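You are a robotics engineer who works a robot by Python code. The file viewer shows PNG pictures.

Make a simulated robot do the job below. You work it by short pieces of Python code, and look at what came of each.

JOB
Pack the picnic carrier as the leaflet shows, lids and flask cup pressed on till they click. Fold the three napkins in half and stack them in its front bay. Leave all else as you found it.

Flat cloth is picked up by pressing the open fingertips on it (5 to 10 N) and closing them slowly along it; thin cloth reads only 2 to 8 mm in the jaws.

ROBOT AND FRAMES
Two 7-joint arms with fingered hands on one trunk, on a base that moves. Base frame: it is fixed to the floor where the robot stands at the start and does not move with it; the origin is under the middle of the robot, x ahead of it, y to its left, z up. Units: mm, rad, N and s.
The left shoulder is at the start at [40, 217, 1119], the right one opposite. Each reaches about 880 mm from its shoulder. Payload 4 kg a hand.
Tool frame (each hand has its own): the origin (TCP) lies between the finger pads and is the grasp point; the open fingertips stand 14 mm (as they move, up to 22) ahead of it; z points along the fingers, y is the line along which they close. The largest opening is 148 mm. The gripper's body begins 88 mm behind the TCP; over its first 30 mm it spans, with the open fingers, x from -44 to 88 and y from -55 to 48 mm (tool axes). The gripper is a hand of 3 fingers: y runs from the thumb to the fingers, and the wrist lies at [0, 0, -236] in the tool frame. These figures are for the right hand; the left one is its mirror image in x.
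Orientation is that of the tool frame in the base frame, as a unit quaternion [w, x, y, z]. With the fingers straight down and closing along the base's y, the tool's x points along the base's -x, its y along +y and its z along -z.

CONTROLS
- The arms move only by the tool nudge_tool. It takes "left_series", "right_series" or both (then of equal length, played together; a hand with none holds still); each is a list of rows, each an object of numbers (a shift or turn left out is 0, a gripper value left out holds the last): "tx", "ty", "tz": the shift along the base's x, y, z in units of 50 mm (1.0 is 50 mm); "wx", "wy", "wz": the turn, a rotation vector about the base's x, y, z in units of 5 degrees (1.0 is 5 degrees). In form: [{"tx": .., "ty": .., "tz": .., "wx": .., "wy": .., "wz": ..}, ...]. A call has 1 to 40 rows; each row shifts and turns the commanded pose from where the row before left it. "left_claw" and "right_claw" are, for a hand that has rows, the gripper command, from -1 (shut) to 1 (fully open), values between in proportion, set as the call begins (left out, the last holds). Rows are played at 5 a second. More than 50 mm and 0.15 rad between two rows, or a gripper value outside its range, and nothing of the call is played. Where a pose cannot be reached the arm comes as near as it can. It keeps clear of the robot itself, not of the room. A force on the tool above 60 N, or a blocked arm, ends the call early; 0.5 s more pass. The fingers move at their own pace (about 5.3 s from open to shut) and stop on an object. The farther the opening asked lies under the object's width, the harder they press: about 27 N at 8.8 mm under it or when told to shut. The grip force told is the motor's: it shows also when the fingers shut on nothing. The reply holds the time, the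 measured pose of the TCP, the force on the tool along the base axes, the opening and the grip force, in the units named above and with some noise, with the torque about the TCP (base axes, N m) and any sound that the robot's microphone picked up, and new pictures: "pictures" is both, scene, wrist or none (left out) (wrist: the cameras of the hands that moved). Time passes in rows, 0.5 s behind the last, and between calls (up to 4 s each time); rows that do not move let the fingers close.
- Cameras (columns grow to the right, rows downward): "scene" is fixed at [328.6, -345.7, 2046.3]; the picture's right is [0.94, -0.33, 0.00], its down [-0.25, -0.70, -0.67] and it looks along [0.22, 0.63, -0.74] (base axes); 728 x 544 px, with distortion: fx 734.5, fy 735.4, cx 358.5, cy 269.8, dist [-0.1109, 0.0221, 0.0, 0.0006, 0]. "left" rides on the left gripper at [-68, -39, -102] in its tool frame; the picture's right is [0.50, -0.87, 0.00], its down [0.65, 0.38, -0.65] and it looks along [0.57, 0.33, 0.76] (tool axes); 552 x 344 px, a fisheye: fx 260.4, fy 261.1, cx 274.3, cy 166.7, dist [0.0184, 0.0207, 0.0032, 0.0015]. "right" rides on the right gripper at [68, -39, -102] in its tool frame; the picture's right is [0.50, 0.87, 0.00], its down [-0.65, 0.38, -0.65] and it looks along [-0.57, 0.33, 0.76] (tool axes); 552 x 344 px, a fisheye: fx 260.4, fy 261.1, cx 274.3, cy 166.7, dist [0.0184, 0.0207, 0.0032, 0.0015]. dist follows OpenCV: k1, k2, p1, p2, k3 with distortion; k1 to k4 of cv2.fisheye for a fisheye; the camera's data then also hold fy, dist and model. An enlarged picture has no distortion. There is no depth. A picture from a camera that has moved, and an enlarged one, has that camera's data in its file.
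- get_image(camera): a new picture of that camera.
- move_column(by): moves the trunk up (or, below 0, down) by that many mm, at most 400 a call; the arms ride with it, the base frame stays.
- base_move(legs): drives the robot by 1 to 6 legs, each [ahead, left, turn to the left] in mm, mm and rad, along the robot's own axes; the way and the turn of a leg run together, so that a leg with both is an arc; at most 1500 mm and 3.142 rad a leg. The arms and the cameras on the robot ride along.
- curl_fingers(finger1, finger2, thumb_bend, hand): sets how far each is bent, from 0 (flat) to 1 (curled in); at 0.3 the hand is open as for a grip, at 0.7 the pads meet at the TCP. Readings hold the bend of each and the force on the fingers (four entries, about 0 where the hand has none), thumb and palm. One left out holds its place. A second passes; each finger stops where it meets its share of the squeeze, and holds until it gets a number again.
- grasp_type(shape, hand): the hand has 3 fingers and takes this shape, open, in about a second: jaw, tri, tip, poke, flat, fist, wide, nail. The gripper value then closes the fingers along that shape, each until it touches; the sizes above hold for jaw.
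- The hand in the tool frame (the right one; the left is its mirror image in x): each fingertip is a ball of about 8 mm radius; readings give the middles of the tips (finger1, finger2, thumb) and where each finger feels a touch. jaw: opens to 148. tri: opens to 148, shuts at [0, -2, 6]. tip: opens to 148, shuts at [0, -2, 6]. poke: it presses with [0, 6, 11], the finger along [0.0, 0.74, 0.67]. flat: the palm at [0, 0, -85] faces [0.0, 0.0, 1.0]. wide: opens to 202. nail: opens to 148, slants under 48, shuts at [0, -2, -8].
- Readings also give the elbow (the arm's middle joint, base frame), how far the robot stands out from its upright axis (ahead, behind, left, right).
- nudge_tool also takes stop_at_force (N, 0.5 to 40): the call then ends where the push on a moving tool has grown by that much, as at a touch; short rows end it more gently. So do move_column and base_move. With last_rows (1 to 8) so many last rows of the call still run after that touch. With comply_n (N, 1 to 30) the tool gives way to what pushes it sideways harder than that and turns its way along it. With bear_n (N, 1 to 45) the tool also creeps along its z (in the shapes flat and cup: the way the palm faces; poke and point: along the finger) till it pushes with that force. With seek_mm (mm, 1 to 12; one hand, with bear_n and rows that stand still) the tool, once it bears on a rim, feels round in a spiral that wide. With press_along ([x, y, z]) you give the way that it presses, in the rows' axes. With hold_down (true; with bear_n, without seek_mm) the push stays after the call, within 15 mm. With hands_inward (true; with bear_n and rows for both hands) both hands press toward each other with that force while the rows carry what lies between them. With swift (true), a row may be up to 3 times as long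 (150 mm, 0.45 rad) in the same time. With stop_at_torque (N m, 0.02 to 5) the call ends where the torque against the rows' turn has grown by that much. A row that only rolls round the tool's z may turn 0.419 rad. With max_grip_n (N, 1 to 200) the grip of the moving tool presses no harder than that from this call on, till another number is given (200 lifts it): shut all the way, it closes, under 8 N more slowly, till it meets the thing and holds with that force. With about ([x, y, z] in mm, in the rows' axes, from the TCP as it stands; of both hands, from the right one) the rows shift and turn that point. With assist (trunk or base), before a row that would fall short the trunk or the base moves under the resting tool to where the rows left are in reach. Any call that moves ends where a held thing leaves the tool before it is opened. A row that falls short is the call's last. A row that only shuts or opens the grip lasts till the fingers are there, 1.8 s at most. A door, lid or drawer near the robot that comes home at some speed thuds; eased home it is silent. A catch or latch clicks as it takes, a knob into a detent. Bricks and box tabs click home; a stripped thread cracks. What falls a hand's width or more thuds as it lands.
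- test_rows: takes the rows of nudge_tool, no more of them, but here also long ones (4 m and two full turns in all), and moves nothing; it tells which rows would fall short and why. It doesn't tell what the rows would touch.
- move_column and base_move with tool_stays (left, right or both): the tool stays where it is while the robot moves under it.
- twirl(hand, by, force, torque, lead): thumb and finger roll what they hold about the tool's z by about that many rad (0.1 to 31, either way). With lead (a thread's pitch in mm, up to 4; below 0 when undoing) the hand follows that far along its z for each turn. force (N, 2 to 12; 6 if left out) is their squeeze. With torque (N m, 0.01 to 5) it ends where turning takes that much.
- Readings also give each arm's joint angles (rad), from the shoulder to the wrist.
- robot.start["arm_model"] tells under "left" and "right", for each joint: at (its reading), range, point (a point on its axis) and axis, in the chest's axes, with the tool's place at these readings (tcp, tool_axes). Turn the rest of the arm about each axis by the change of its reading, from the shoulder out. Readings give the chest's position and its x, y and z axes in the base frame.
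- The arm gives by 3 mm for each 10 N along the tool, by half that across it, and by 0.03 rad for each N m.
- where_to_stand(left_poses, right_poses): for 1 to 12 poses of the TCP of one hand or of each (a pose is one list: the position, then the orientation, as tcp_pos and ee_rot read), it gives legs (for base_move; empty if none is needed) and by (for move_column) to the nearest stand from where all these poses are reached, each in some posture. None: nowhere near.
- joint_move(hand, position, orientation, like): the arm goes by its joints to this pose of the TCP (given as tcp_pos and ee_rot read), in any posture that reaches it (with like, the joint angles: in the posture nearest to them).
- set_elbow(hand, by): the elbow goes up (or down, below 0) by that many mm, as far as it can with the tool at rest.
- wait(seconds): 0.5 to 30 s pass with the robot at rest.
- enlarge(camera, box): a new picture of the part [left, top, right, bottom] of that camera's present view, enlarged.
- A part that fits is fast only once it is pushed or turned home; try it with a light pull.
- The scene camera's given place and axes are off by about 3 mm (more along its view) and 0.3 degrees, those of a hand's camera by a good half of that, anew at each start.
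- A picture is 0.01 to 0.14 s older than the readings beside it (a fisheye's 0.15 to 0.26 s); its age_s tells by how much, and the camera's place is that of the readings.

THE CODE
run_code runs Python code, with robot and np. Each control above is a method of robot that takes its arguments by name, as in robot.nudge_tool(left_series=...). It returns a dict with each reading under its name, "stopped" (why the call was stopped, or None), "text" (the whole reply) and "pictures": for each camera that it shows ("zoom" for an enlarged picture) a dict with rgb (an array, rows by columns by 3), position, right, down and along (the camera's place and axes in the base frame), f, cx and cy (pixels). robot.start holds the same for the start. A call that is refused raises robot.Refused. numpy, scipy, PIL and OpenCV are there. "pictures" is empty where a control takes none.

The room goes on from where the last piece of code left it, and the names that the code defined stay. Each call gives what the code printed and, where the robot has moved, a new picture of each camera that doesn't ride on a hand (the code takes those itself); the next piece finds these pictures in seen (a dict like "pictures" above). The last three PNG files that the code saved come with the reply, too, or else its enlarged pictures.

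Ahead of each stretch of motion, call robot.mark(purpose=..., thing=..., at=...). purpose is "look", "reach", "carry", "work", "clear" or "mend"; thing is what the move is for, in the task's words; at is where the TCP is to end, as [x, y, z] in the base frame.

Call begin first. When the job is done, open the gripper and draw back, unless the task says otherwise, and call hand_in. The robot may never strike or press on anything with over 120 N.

Request:
begin()

```text
The code runs in /workdir/runs/start0.
time_s: 0.0
left_tcp_pos: [310.7, 329.6, 1073.6]
left_ee_rot: [-0.002, -0.001, 1.0, 0.0]
left_contact_force: [0.0, 0.0, 0.0]
left_ft_torque: [0.0, 0.0, 0.0]
left_grip_width: 147.8
left_grasp_force: 0.0
left_shape: jaw
left_bend: [0.3, 0.3, 0.3]
left_finger forces: [0.1, 0.0, 0.0, 0.0, 0.1, 0.1]
left_fingertips: [[-71.4, 40.7, 6.5], [70.4, 40.6, 6.1], [0.2, -81.8, 6.1]]
left_joint angles: [-0.124, 2.187, 0.459, 2.224, -1.431, 1.705, -1.302]
left_elbow: [94.0, 507.0, 1336.0]
right_tcp_pos: [381.1, 35.6, 1079.8]
right_ee_rot: [-0.002, 0.001, 1.0, 0.0]
right_contact_force: [0.0, 0.0, 0.0]
right_ft_torque: [0.0, 0.0, 0.0]
right_grip_width: 147.8
right_grasp_force: 0.0
right_shape: jaw
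right_bend: [0.3, 0.3, 0.3]
right_finger forces: [0.0, 0.1, 0.0, 0.0, 0.0, 0.1]
right_fingertips: [[70.5, 40.6, 6.3], [-70.9, 41.5, 6.9], [0.5, -82.5, 5.9]]
right_joint angles: [1.932, 0.14, -1.353, 1.744, -1.936, 2.19, 2.484]
right_elbow: [380.0, -239.0, 1254.0]
trunk travel left (down, up): [-289.0, 217.0]
robot x, y, heading: [-3.8, 1.4, 0.002]
stands out: [460.0, 280.0, 590.0, 300.0]
chest position: [3.9, 1.9, 1117.9]
chest axes: [[1.0, 0.0, -0.0035], [0.0, 1.0, -0.0017], [0.0035, 0.0017, 1.0]]
at 0 s; pictures: scene
```

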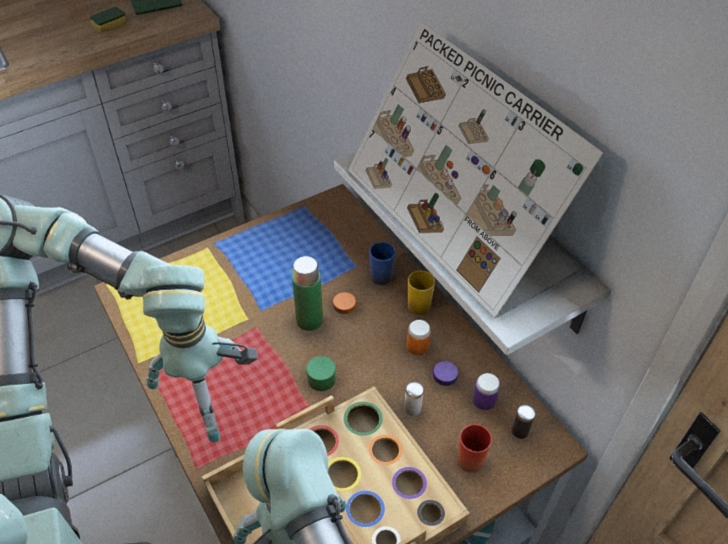

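```python
import numpy as np
from PIL import Image
print(robot.start.keys())
print(robot.start.get('arm_model'))
r=robot.enlarge(camera='scene', box=[340,10,620,320])
print(r['text'])
print({k:v for k,v in r['pictures']['zoom'].items() if k!='rgb'}, r['pictures']['zoom']['rgb'].shape)
```

```text
dict_keys(['stopped', 'text', 'time_s', 'left_tcp_pos', 'left_ee_rot', 'left_contact_force', 'left_ft_torque', 'left_grip_width', 'left_grasp_force', 'left_shape', 'left_bend', 'left_finger forces', 'left_fingertips', 'left_joint angles', 'left_elbow', 'right_tcp_pos', 'right_ee_rot', 'right_contact_force', 'right_ft_torque', 'right_grip_width', 'right_grasp_force', 'right_shape', 'right_bend', 'right_finger forces', 'right_fingertips', 'right_joint angles', 'right_elbow', 'trunk travel left (down, up)', 'robot x, y, heading', 'stands out', 'chest position', 'chest axes', 'pictures', 'arm_model'])
{'left': {'at': [-0.12357, 2.1869, 0.45867, 2.22442, -1.431, 1.70449, -1.30236], 'range': [[-1.15192, 2.96706], [-0.40143, 2.56563], [-2.56563, 2.56563], [0.03491, 2.51327], [-2.86234, 2.86234], [-2.86234, 2.86234], [-3.00197, 3.00197]], 'point': [[36.1, 144.6, 1.2], [36.1, 214.7, 1.3], [43.6, 304.0, 64.3], [89.4, 504.7, 218.9], [170.2, 457.4, 223.8], [302.3, 325.3, 195.4], [302.4, 325.5, 140.4]], 'axis': [[0.0, -1.0, -0.0017], [0.9928, 0.0002, -0.1197], [-0.0692, -0.8152, -0.575], [0.3519, 0.5194, -0.7787], [-0.699, 0.6991, 0.1504], [0.2266, 0.8337, 0.5036], [-0.003, -0.0033, 1.0]], 'slides': [False, False, False, False, False, False, False], 'tcp': [303.0, 326.1, -40.3], 'tool_axes': [[-1.0, -0.0017, -0.003], [-0.0017, 1.0, 0.0033], [0.003, 0.0033, -1.0]]}, 'right': {'at': [1.93243, 0.1405, -1.3528, 1.74393, -1.9354, 2.18969, 2.48325], 'range': [[-1.15192, 2.96706], [-0.40143, 2.56563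], [-2.56563, 2.56563], [0.03491, 2.51327], [-2.86234, 2.86234], [-2.86234, 2.86234], [-3.00197, 3.00197]], 'point': [[36.1, -148.3, 0.7], [36.1, -218.4, 0.6], [137.4, -233.8, 39.3], [375.4, -240.7, 137.2], [393.3, -153.1, 165.7], [372.6, 31.3, 201.1], [372.8, 31.4, 146.1]], 'axis': [[0.0, -1.0, -0.0017], [0.3571, 0.0015, -0.9341], [0.9249, -0.1406, 0.3533], [-0.3769, -0.2156, 0.9008], [-0.1096, 0.9761, 0.1877], [-0.6825, 0.5322, -0.501], [0.0039, 0.0034, -1.0]], 'slides': [False, False, False, False, False, False, False], 'tcp': [373.5, 32.1, -34.5], 'tool_axes': [[-1.0, 0.001, -0.0039], [0.0009, 1.0, 0.0034], [0.0039, 0.0034, -1.0]]}}
1.71 times; it has an f, cx and cy of its own
{'position': array([ 328.6, -345.7, 2046.3]), 'right': array([ 0.9422, -0.3349,  0.    ]), 'down': array([-0.2493, -0.7015, -0.6677]), 'along': array([ 0.2236,  0.6291, -0.7445]), 'f': 1255.2, 'cx': 150.4, 'cy': 455.9, 'age_s': 0.027} (543, 728, 3)
at 0 s; pictures: 002_zoom.png
```

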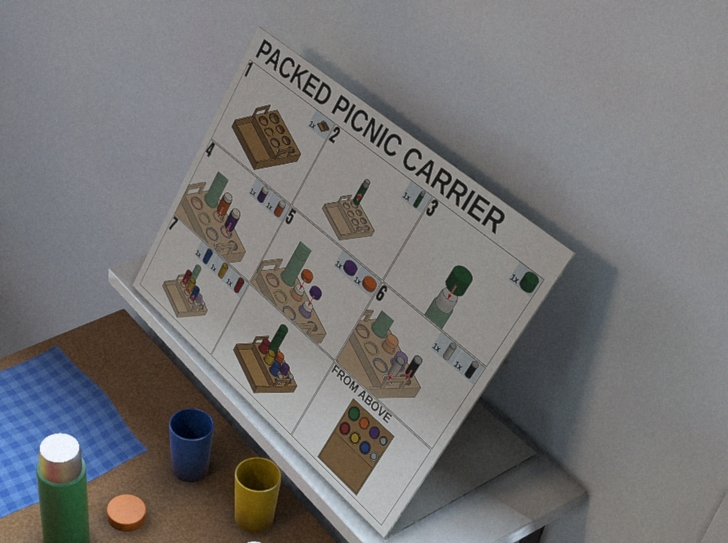

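```python
def zoom(box,name=None,cam='scene'):
    r=robot.enlarge(camera=cam, box=box)
    p=r['pictures']['zoom']
    if name: Image.fromarray(p['rgb']).save(name)
    return p
p=zoom([385,35,505,125],'a.png')
p=zoom([470,110,600,210],'b.png')
p=zoom([355,95,475,205],'c.png')
```

```text
at 0 s; pictures: a.png, b.png, c.png
```

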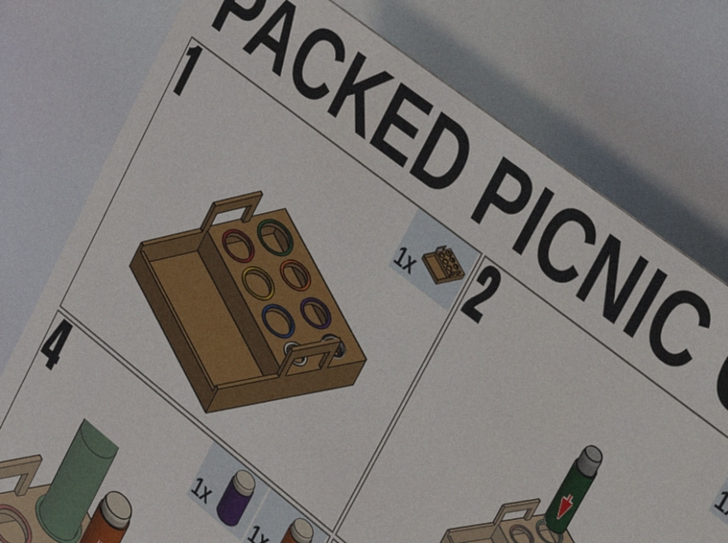

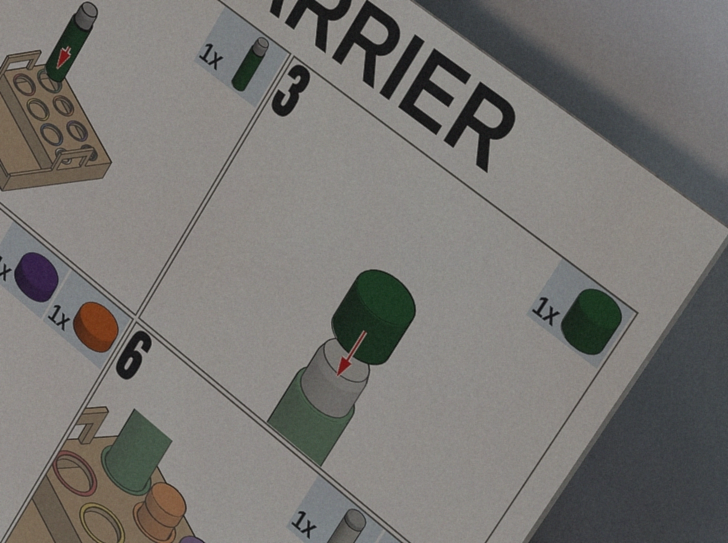

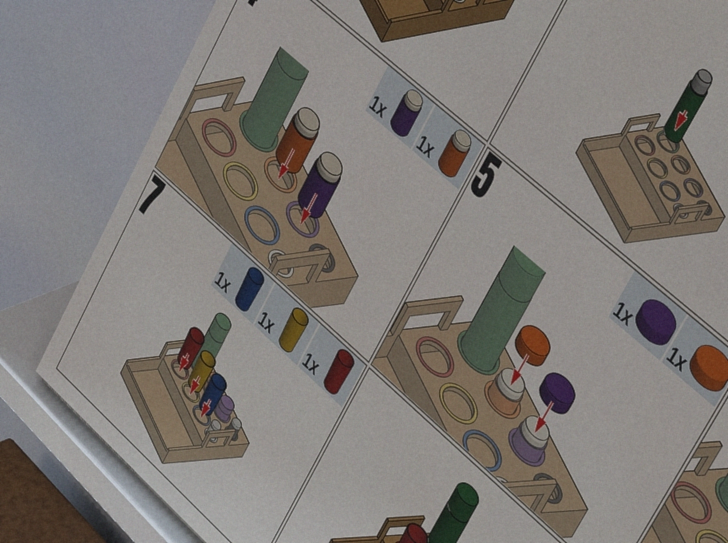

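```python
p=zoom([450,160,570,250],'a.png')
p=zoom([435,220,545,310],'b.png')
p=zoom([350,140,470,245],'c.png')
```

```text
at 0 s; pictures: a.png, b.png, c.png
```

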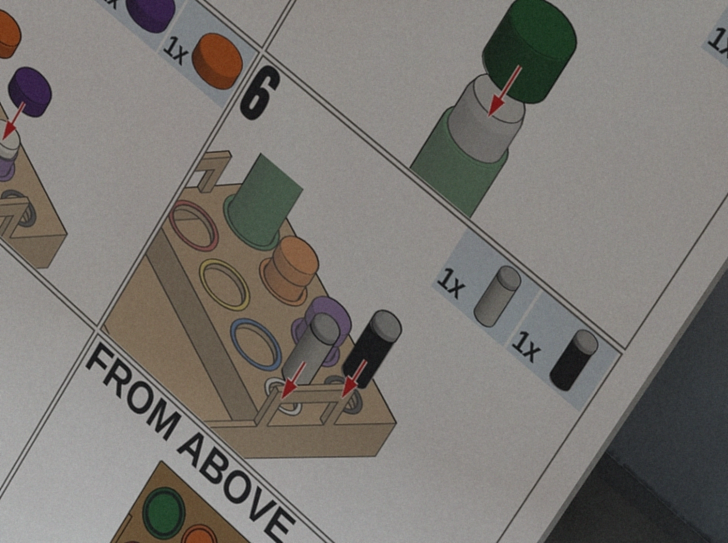

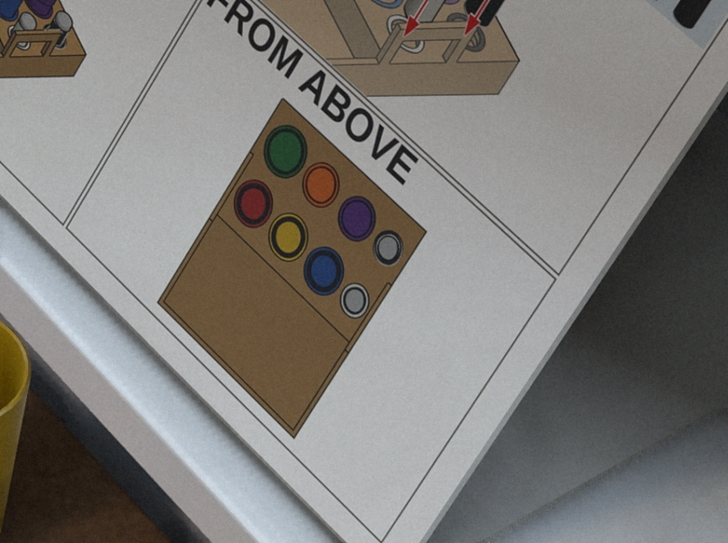

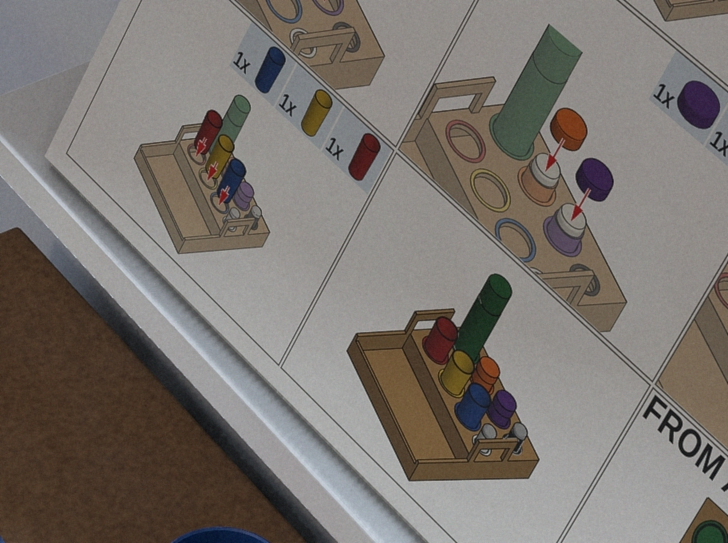

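```python
p=zoom([270,220,450,400],'a.png')
p=zoom([380,300,580,490],'b.png')
p=zoom([190,370,480,544],'c.png')
```

```text
at 0 s; pictures: a.png, b.png, c.png
```

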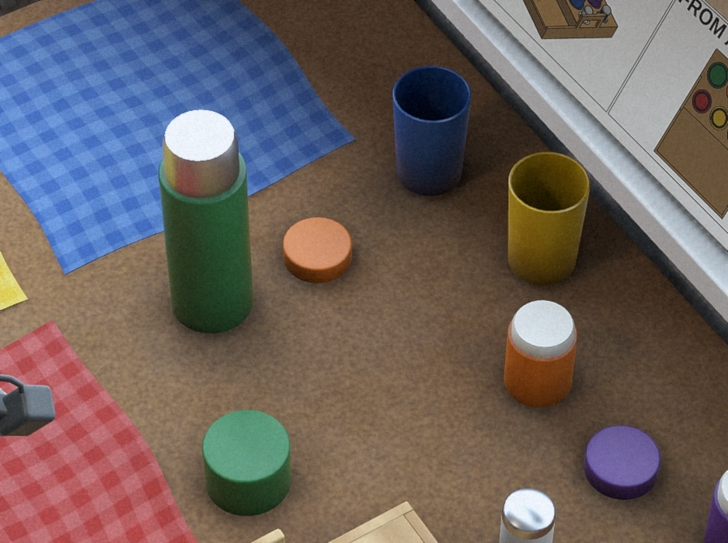

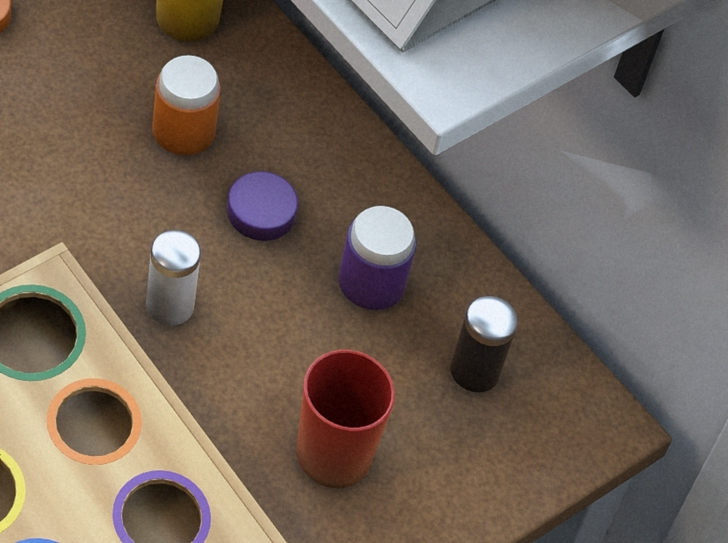

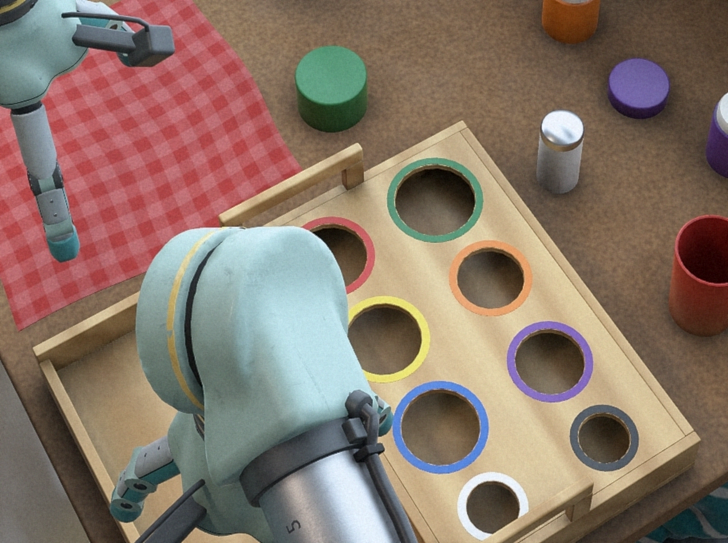

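```python
for c,n in (('left','a.png'),('right','b.png')):
    r=robot.get_image(camera=c)
    p=r['pictures'][c]
    print({k:v for k,v in p.items() if k!='rgb'})
    Image.fromarray(p['rgb']).resize((1104,688),Image.LANCZOS).save(n)
p=zoom([85,190,370,480],'c.png')
```

```text
{'position': array([ 378.9,  289.5, 1176.3]), 'right': array([-0.4973, -0.8676,  0.0034]), 'down': array([-0.6538,  0.3774,  0.6558]), 'along': array([-0.5702,  0.3239, -0.7549]), 'f': 260.4, 'cx': 274.3, 'cy': 166.7, 'fy': 261.1, 'dist': array([0.0184, 0.0207, 0.0032, 0.0015]), 'model': 'fisheye', 'age_s': 0.191}
{'position': array([ 313.7,   -3.2, 1181.9]), 'right': array([-5.003e-01,  8.659e-01,  3.000e-04]), 'down': array([0.6572, 0.3794, 0.6512]), 'along': array([ 0.5638,  0.3259, -0.7589]), 'f': 260.4, 'cx': 274.3, 'cy': 166.7, 'fy': 261.1, 'dist': array([0.0184, 0.0207, 0.0032, 0.0015]), 'model': 'fisheye', 'age_s': 0.22}
at 0 s; pictures: a.png, b.png, c.png
```

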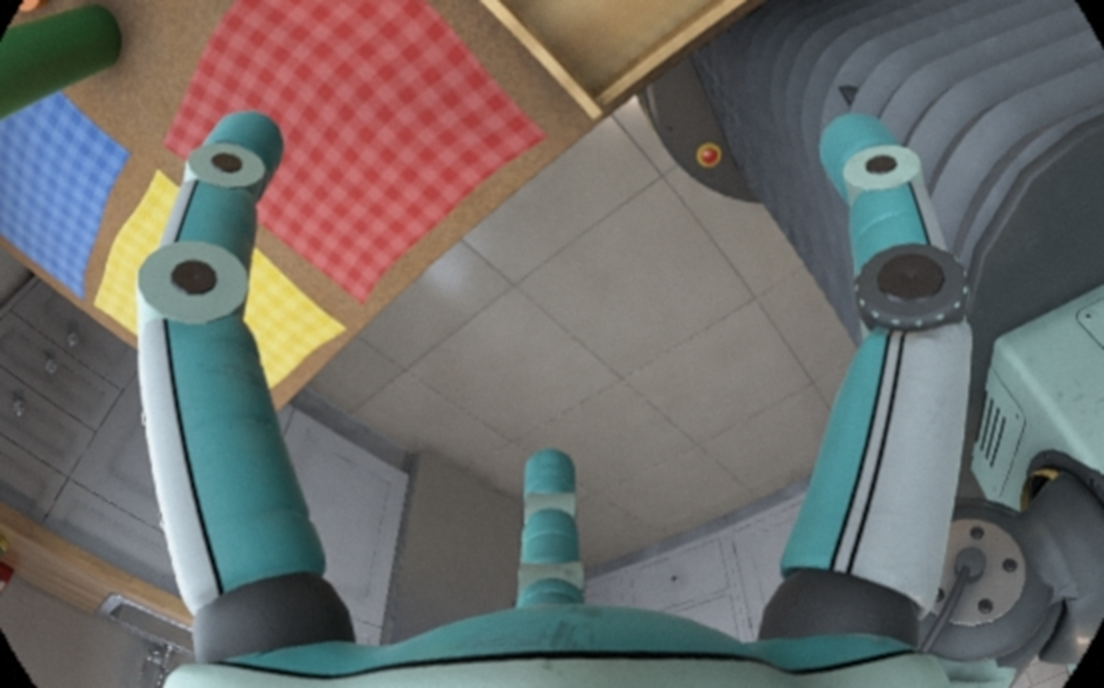

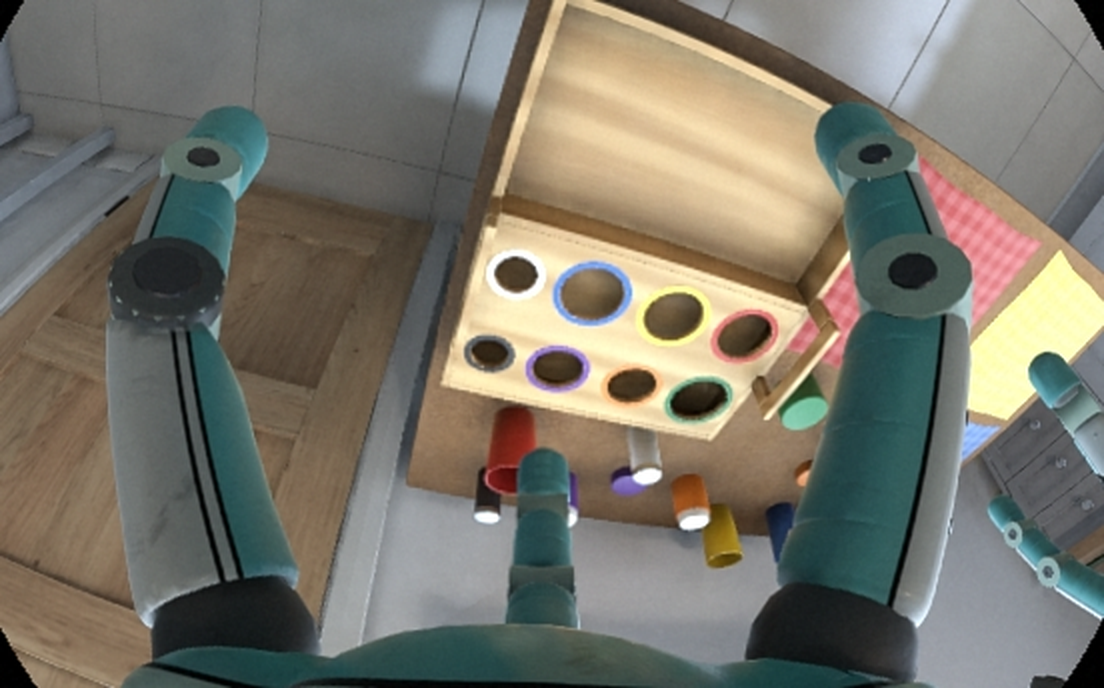

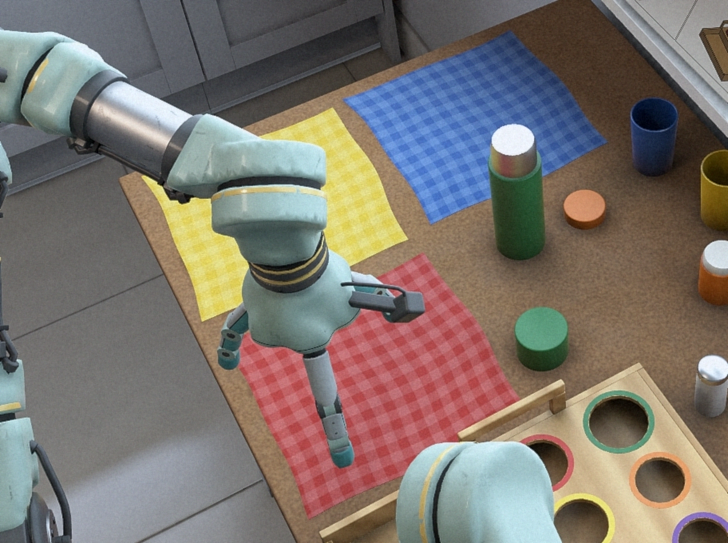

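```python
import cv2, pickle
from scipy.spatial.transform import Rotation as Rot
from scipy.optimize import least_squares
np.set_printoptions(precision=1, suppress=True, linewidth=160)
def camR(p):
    R=np.array([p['right'],p['down'],p['along']],float)
    U,S,Vt=np.linalg.svd(R); return U@Vt
def ray(p,uv):
    uv=np.atleast_2d(np.array(uv,float))
    K=np.array([[p['f'],0,p['cx']],[0,p.get('fy',p['f']),p['cy']],[0,0,1.]])
    if p.get('model')=='fisheye':
        xd=(uv[:,0]-K[0,2])/K[0,0]; yd=(uv[:,1]-K[1,2])/K[1,1]
        td=np.hypot(xd,yd); th=td.copy(); k=p['dist']
        for i in range(30):
            th=td/(1+k[0]*th**2+k[1]*th**4+k[2]*th**6+k[3]*th**8)
        s=np.sin(th)/np.maximum(td,1e-9)
        d=np.c_[xd*s,yd*s,np.cos(th)]
    elif 'dist' in p:
        n=cv2.undistortPoints(uv.reshape(-1,1,2),K,np.array(p['dist'],float)).reshape(-1,2)
        d=np.c_[n,np.ones(len(n))]
    else:
        d=np.c_[(uv[:,0]-K[0,2])/K[0,0],(uv[:,1]-K[1,2])/K[1,1],np.ones(len(uv))]
    d=d@camR(p); return d/np.linalg.norm(d,axis=1)[:,None]
def proj(p,X):
    X=np.atleast_2d(np.array(X,float)); c=(X-np.array(p['position']))@camR(p).T
    fx=p['f']; fy=p.get('fy',fx)
    if p.get('model')=='fisheye':
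        r=np.hypot(c[:,0],c[:,1]); th=np.arctan2(r,c[:,2]); k=p['dist']
        td=th*(1+k[0]*th**2+k[1]*th**4+k[2]*th**6+k[3]*th**8)
        s=td/np.maximum(r,1e-9); return np.c_[fx*c[:,0]*s+p['cx'],fy*c[:,1]*s+p['cy']]
    x=c[:,0]/c[:,2]; y=c[:,1]/c[:,2]
    if 'dist' in p:
        k1,k2,p1,p2,k3=p['dist']; r2=x*x+y*y; g=1+k1*r2+k2*r2**2+k3*r2**3
        x,y=x*g+2*p1*x*y+p2*(r2+2*x*x), y*g+p1*(r2+2*y*y)+2*p2*x*y
    return np.c_[fx*x+p['cx'],fy*y+p['cy']]
def onz(p,uv,z):
    d=ray(p,uv); o=np.array(p['position'],float)
    t=(z-o[2])/d[:,2]; P=o+d*t[:,None]
    return P if len(P)>1 else P[0]
def tri(obs):
    A=np.zeros((3,3)); b=np.zeros(3); L=[]
    for p,uv in obs:
        d=ray(p,uv)[0]; o=np.array(p['position'],float); M=np.eye(3)-np.outer(d,d); A+=M; b+=M@o; L.append((M,o))
    X=np.linalg.solve(A,b); return X,[round(float(np.linalg.norm(M@(X-o))),1) for M,o in L]
S0=robot.get_image(camera='scene')['pictures']['scene']
L0=robot.get_image(camera='left')['pictures']['left']
R0=robot.get_image(camera='right')['pictures']['right']
print({k:v for k,v in S0.items() if k!='rgb'})
h=lambda u,v:((u+0.5)/2-0.5,(v+0.5)/2-0.5)
for n,s,r in [('green',(363,417),(699,399)),('orange',(386,449),(632,385)),('purple',(409,483),(558,368)),('black',(431,513),(490,353)),('blue',(365,508),(593,293))]:
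    print(n,tri([(S0,s),(R0,h(*r))]))
print('red napkin near right',tri([(S0,(197,467)),(L0,h(545,134))]))
print('yellow near right',tri([(S0,(139,363)),(L0,h(346,327))]))
print('yellow far right',tri([(S0,(248,318)),(L0,h(159,170))]))
print('red far left',tri([(S0,(256,327)),(L0,h(165,146))]))
print('blue near right',tri([(S0,(261,310)),(L0,h(130,155))]))
print('table far right',tri([(S0,(586,457)),(R0,h(407,485))]))
```

```text
{'position': array([ 328.6, -345.7, 2046.3]), 'right': array([ 0.9, -0.3,  0. ]), 'down': array([-0.2, -0.7, -0.7]), 'along': array([ 0.2,  0.6, -0.7]), 'f': 734.5, 'cx': 358.5, 'cy': 269.8, 'fy': 735.4, 'dist': array([-0.1,  0. ,  0. ,  0. ,  0. ]), 'model': 'radial', 'age_s': 0.027}
green (array([577.4, 329.7, 825.9]), [0.4, 0.4])
orange (array([593.9, 252.2, 827.2]), [1.3, 1.3])
purple (array([608.3, 175. , 828.8]), [1.8, 1.8])
black (array([623.8, 110.7, 827.5]), [2.3, 2.3])
blue (array([518.5, 156.6, 828.4]), [1.3, 1.3])
red napkin near right (array([254.8, 362.9, 765.4]), [1.6, 1.6])
yellow near right (array([184.4, 651.6, 759.6]), [3.8, 3.8])
yellow far right (array([431.8, 639.9, 818.4]), [2.2, 2.2])
red far left (array([437.7, 588.6, 847.9]), [0.5, 0.5])
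blue near right (array([461.6, 650.2, 821.3]), [0.5, 0.5])
table far right (array([957.5, 129.7, 782.5]), [4.2, 4.2])
at 0 s; pictures: none, as the robot has not moved
```

```python
from PIL import ImageDraw
def topdown(p,z,x0,x1,y0,y1,s=1.0,grid=50):
    # picture: up=+x, left=+y
    H=int((x1-x0)*s); W=int((y1-y0)*s)
    xs=x1-(np.arange(H)+.5)/s; ys=y1-(np.arange(W)+.5)/s
    X,Y=np.meshgrid(xs,ys,indexing='ij')
    P=np.c_[X.ravel(),Y.ravel(),np.full(X.size,z)]
    uv=proj(p,P).astype(np.float32)
    im=cv2.remap(p['rgb'],uv[:,0].reshape(H,W),uv[:,1].reshape(H,W),cv2.INTER_CUBIC)
    im=Image.fromarray(im); d=ImageDraw.Draw(im,'RGBA')
    if grid:
        for x in range(int(np.ceil(x0/grid)*grid),int(x1)+1,grid):
            d.line([(0,(x1-x)*s),(W,(x1-x)*s)],fill=(255,255,255,70)); d.text((2,(x1-x)*s-11),str(x),fill=(255,255,0))
        for y in range(int(np.ceil(y0/grid)*grid),int(y1)+1,grid):
            d.line([((y1-y)*s,0),((y1-y)*s,H)],fill=(255,255,255,70)); d.text(((y1-y)*s+2,2),str(y),fill=(0,255,255))
    return im
Z1=zoom([85,190,600,544])
topdown(Z1,767,100,1050,-100,1050,s=1.0).save('a.png')
topdown(R0,828,200,750,-50,450,s=1.8).save('b.png')
topdown(L0,767,100,800,250,1050,s=1.2).save('c.png')
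```

```text
at 0 s; pictures: a.png, b.png, c.png
```

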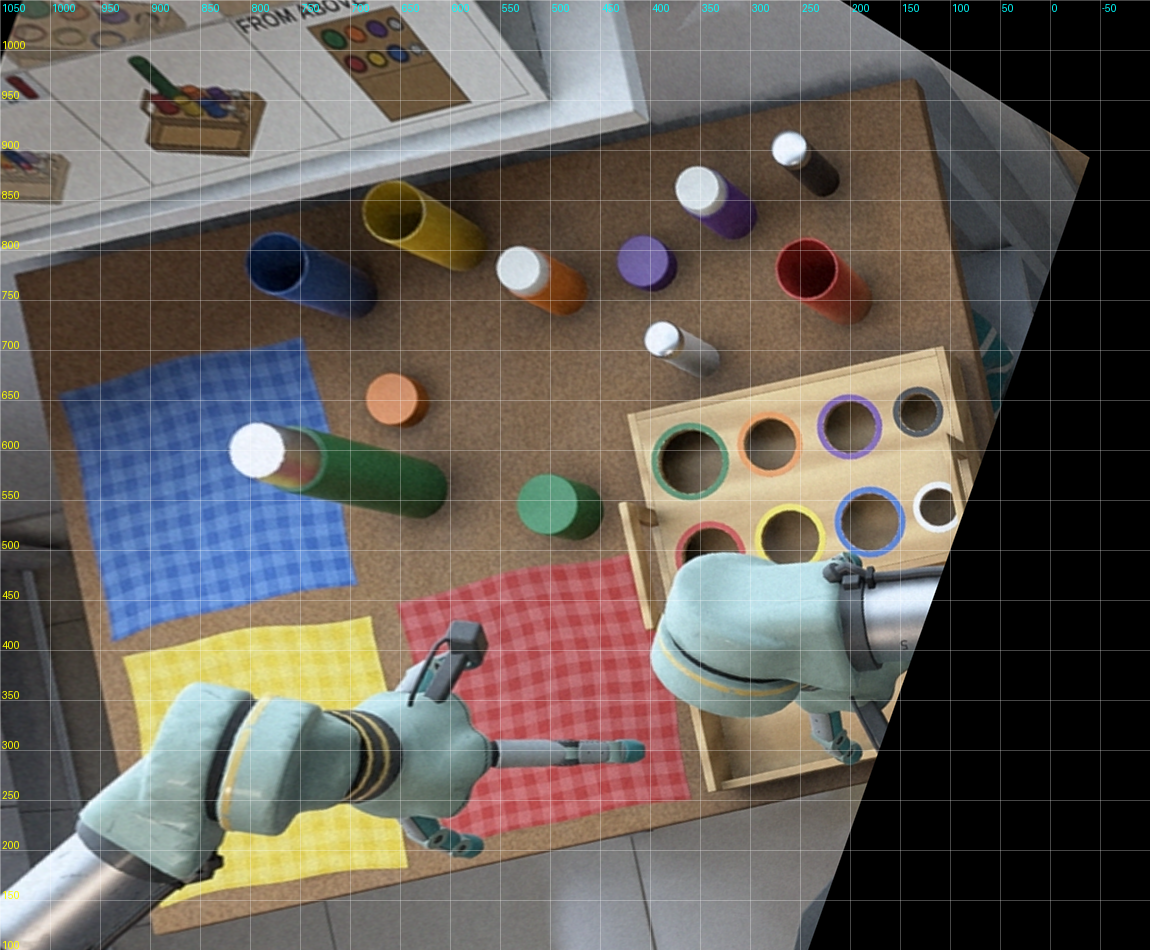

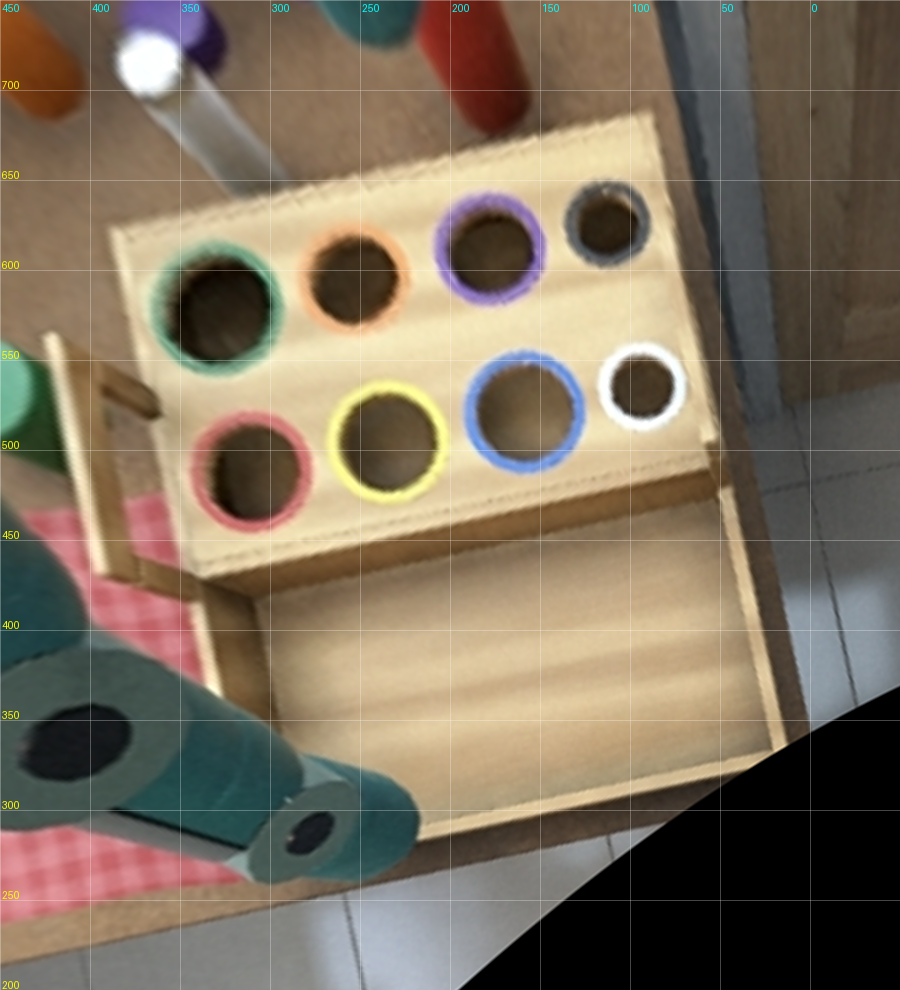

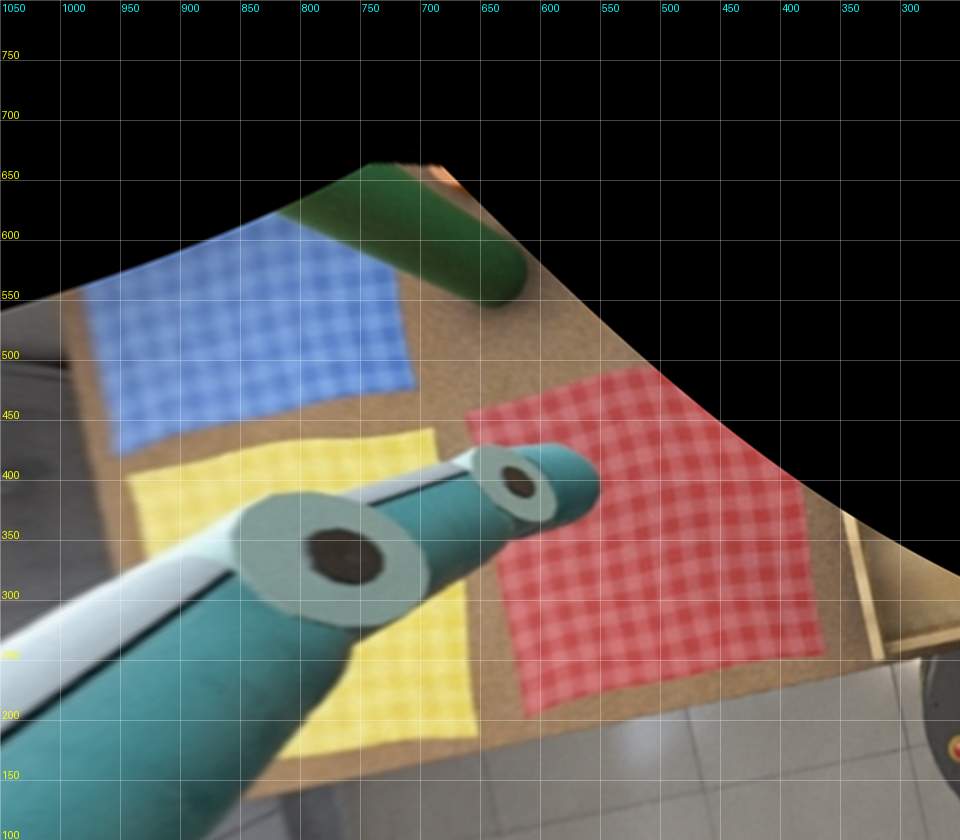

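```python
def quat(R):
    q=Rot.from_matrix(R).as_quat(); return [float(q[3]),float(q[0]),float(q[1]),float(q[2])]
def qR(q): return Rot.from_quat([q[1],q[2],q[3],q[0]]).as_matrix()
RD=np.diag([-1.,1.,-1.])
def Rz(deg): return Rot.from_euler('z',deg,degrees=True).as_matrix()
def pose(p,R): return [float(v) for v in p]+quat(R)
objs=dict(flask=(565,635,930),cup=(540,478,795),olid=(648,648,780),btum=(760,700,850),ytum=(808,592,850),ojar=(760,488,825),plid=(783,398,780),pjar=(835,320,825),pepper=(873,230,830),salt=(692,350,830),rtum=(752,205,850))
for n,p in objs.items():
    for hnd in ('left','right'):
        try:
            r=robot.where_to_stand(**{hnd+'_poses':[pose(p,RD)]})
            print(n,hnd,r['text'].replace('\n',' | '))
        except robot.Refused as e: print(n,hnd,'refused',e)
p=zoom([0,180,260,544],'a.png')
p=zoom([130,250,270,450],'b.png')
p=zoom([420,380,728,544],'c.png')
```

```text
flask left legs: [[0.0, 225.0, 0.0], [0.0, 0.0, -0.262]] | by: 0.0
flask right legs: [[0.0, 225.0, 0.0], [0.0, 0.0, 1.571]] | by: 0.0
cup left legs: [[0.0, 150.0, 0.0]] | by: 0.0
cup right legs: [[0.0, 300.0, 0.0], [0.0, 0.0, 0.524]] | by: -100.0
olid left legs: [[75.0, 225.0, 0.0], [0.0, 0.0, -0.524]] | by: -200.0
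olid right legs: [[0.0, 375.0, 0.0], [0.0, 0.0, 1.571]] | by: 0.0
btum left legs: [[0.0, 525.0, 0.0], [0.0, 0.0, -1.047]] | by: -200.0
btum right legs: [[0.0, 450.0, 0.0], [0.0, 0.0, 1.571]] | by: -100.0
ytum left legs: [[675.0, -225.0, 0.0]] | by: 0.0
ytum right legs: None | by: None
ojar left legs: [[675.0, -225.0, 0.0]] | by: 0.0
ojar right legs: [[75.0, 225.0, 0.0], [0.0, 0.0, 1.571]] | by: -200.0
plid left legs: [[600.0, -300.0, 0.0]] | by: 0.0
plid right legs: [[75.0, 225.0, 0.0], [0.0, 0.0, 1.571]] | by: -200.0
pjar left legs: [[525.0, -300.0, 0.0]] | by: 0.0
pjar right legs: [[675.0, -225.0, 0.0], [0.0, 0.0, 1.571]] | by: 0.0
pepper left legs: [[450.0, -300.0, 0.0]] | by: 0.0
pepper right legs: [[525.0, -300.0, 0.0], [0.0, 0.0, 1.571]] | by: 0.0
salt left legs: [[375.0, -300.0, 0.0]] | by: 0.0
salt right legs: [[75.0, 225.0, 0.0], [0.0, 0.0, 1.047]] | by: -200.0
rtum left legs: [[300.0, -300.0, 0.0]] | by: 0.0
rtum right legs: [[75.0, 225.0, 0.0], [0.0, 0.0, 1.047]] | by: -200.0
at 0 s; pictures: scene, a.png, b.png, c.png
```

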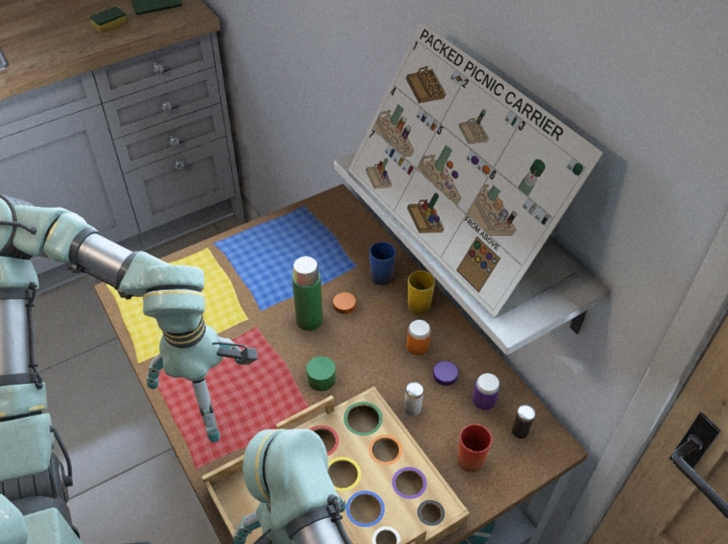

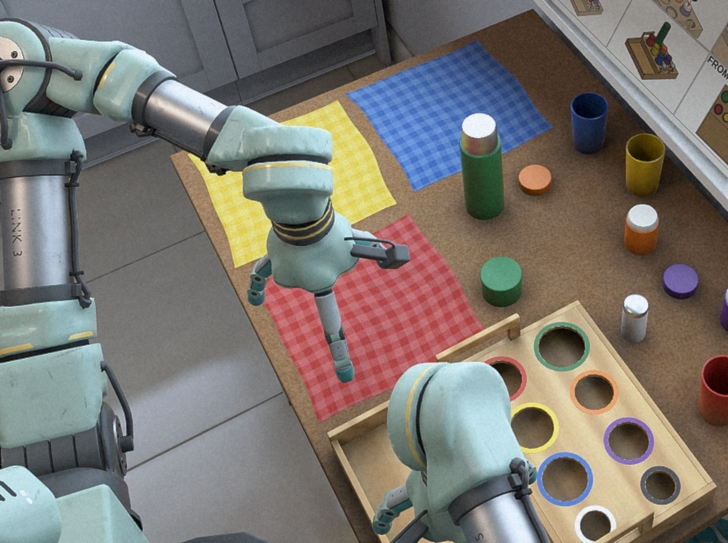

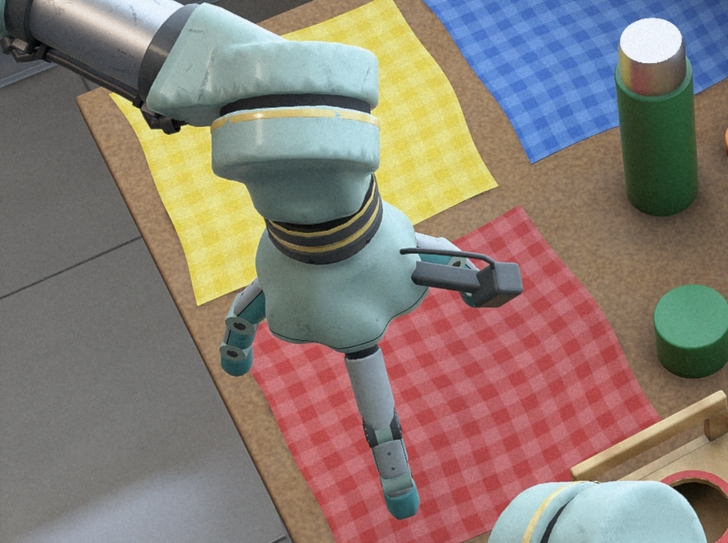

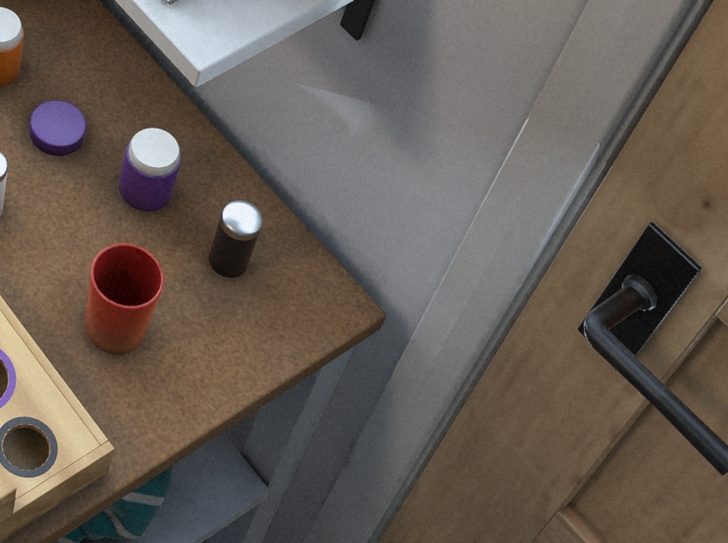

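```python
TH=np.radians(11.3); U=np.array([np.cos(TH),np.sin(TH),0]); V=np.array([-np.sin(TH),np.cos(TH),0]); O=np.array([305.,0,0])
def uvz(P):
    P=np.array(P,float); return np.stack([(P-O)@U,(P-O)@V,P[...,2]],-1)
def xyz(u,v,z): return O+U*u+V*v+np.array([0,0,z])
for n,px in [('door bottom',(420,218)),('door bottom2',(280,192)),('frame',(432,222)),('frame2',(460,228))]:
    print(n,uvz(onz(R0,h(*px),0)))
for z in (800,850,900,950,1000,1050,1100):
    print(z,[uvz(onz(S0,px,z)) for px in [(509,349),(609,292),(334,160),(494,317),(603,152)]])
p=zoom([470,240,630,360],'a.png')
r=robot.enlarge(camera='right',box=[190,190,420,320]); Image.fromarray(r['pictures']['zoom']['rgb']).save('b.png'); print(r['text'], {k:v for k,v in r['pictures']['zoom'].items() if k!='rgb'})
p=zoom([290,130,430,260],'c.png')
```

```text
door bottom [ 702.2 -122.     0. ]
door bottom2 [ 728.6 -514.4    0. ]
frame [704.7 -88.9   0. ]
frame2 [700.4 -14.1   0. ]
800 [array([684.8, 263.9, 800. ]), array([977.5, 269.7, 800. ]), array([672.8, 982.7, 800. ]), array([710.2, 347.8, 800. ]), array([1316.7,  643.5,  800. ])]
850 [array([655.6, 239.6, 850. ]), array([936.5, 245.1, 850. ]), array([644. , 929.5, 850. ]), array([679.9, 320.1, 850. ]), array([1262. ,  603.9,  850. ])]
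900 [array([626.3, 215.2, 900. ]), array([895.5, 220.5, 900. ]), array([615.2, 876.3, 900. ]), array([649.6, 292.3, 900. ]), array([1207.4,  564.3,  900. ])]
950 [array([597. , 190.8, 950. ]), array([854.5, 195.9, 950. ]), array([586.5, 823.1, 950. ]), array([619.3, 264.6, 950. ]), array([1152.8,  524.7,  950. ])]
1000 [array([ 567.8,  166.4, 1000. ]), array([ 813.5,  171.3, 1000. ]), array([ 557.7,  769.9, 1000. ]), array([ 589. ,  236.9, 1000. ]), array([1098.2,  485.1, 1000. ])]
1050 [array([ 538.5,  142.1, 1050. ]), array([ 772.5,  146.6, 1050. ]), array([ 528.9,  716.7, 1050. ]), array([ 558.8,  209.1, 1050. ]), array([1043.6,  445.5, 1050. ])]
1100 [array([ 509.2,  117.7, 1100. ]), array([ 731.5,  122. , 1100. ]), array([ 500.1,  663.5, 1100. ]), array([ 528.5,  181.4, 1100. ]), array([ 989. ,  405.9, 1100. ])]
1.96 times; it has an f, cx and cy of its own {'position': array([ 313.7,   -3.2, 1181.9]), 'right': array([-0.5,  0.9,  0. ]), 'down': array([0.7, 0.4, 0.7]), 'along': array([ 0.6,  0.3, -0.8]), 'f': 511.6, 'cx': 192.5, 'cy': 64.2, 'age_s': 0.22}
at 0 s; pictures: a.png, b.png, c.png
```

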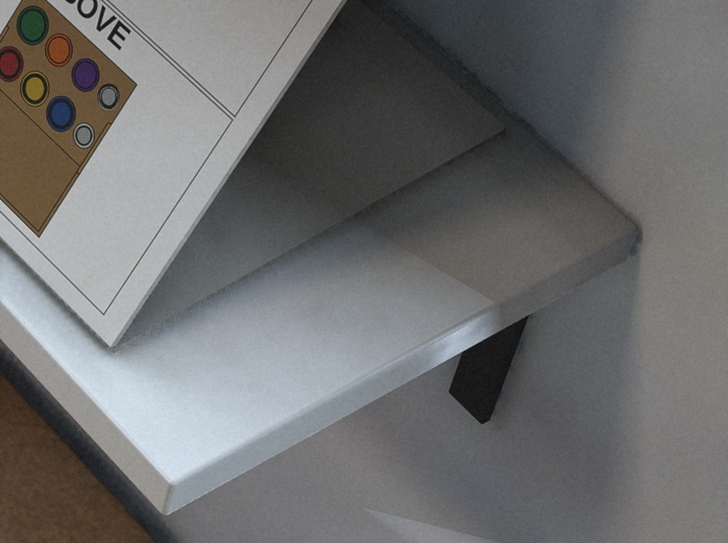

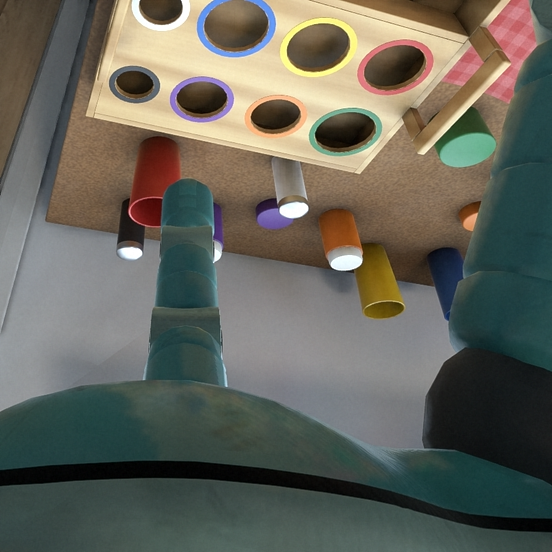

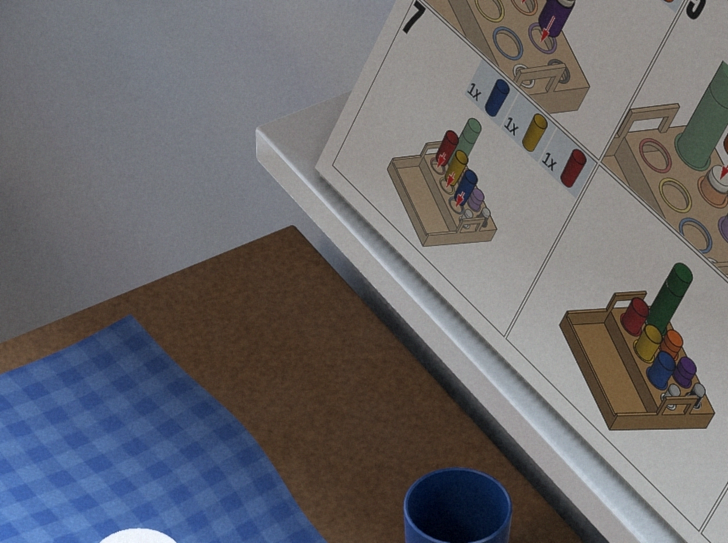

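```python
def enh(p,name,lo=1,hi=99,g=1.0,up=1):
    a=p['rgb'].astype(float); l,hh=np.percentile(a,[lo,hi]); a=np.clip((a-l)/(hh-l),0,1)**g
    im=Image.fromarray((a*255).astype(np.uint8))
    if up!=1: im=im.resize((int(im.width*up),int(im.height*up)),Image.LANCZOS)
    im.save(name)
ZA=zoom([150,90,270,320],cam='right'); enh(ZA,'a.png',up=2)
ZB=zoom([500,230,728,544]); enh(ZB,'b.png',up=1.5)
print(ZA['rgb'].shape,ZB['rgb'].shape)
```

```text
(552, 552, 3) (543, 728, 3)
at 0 s; pictures: a.png, b.png
```

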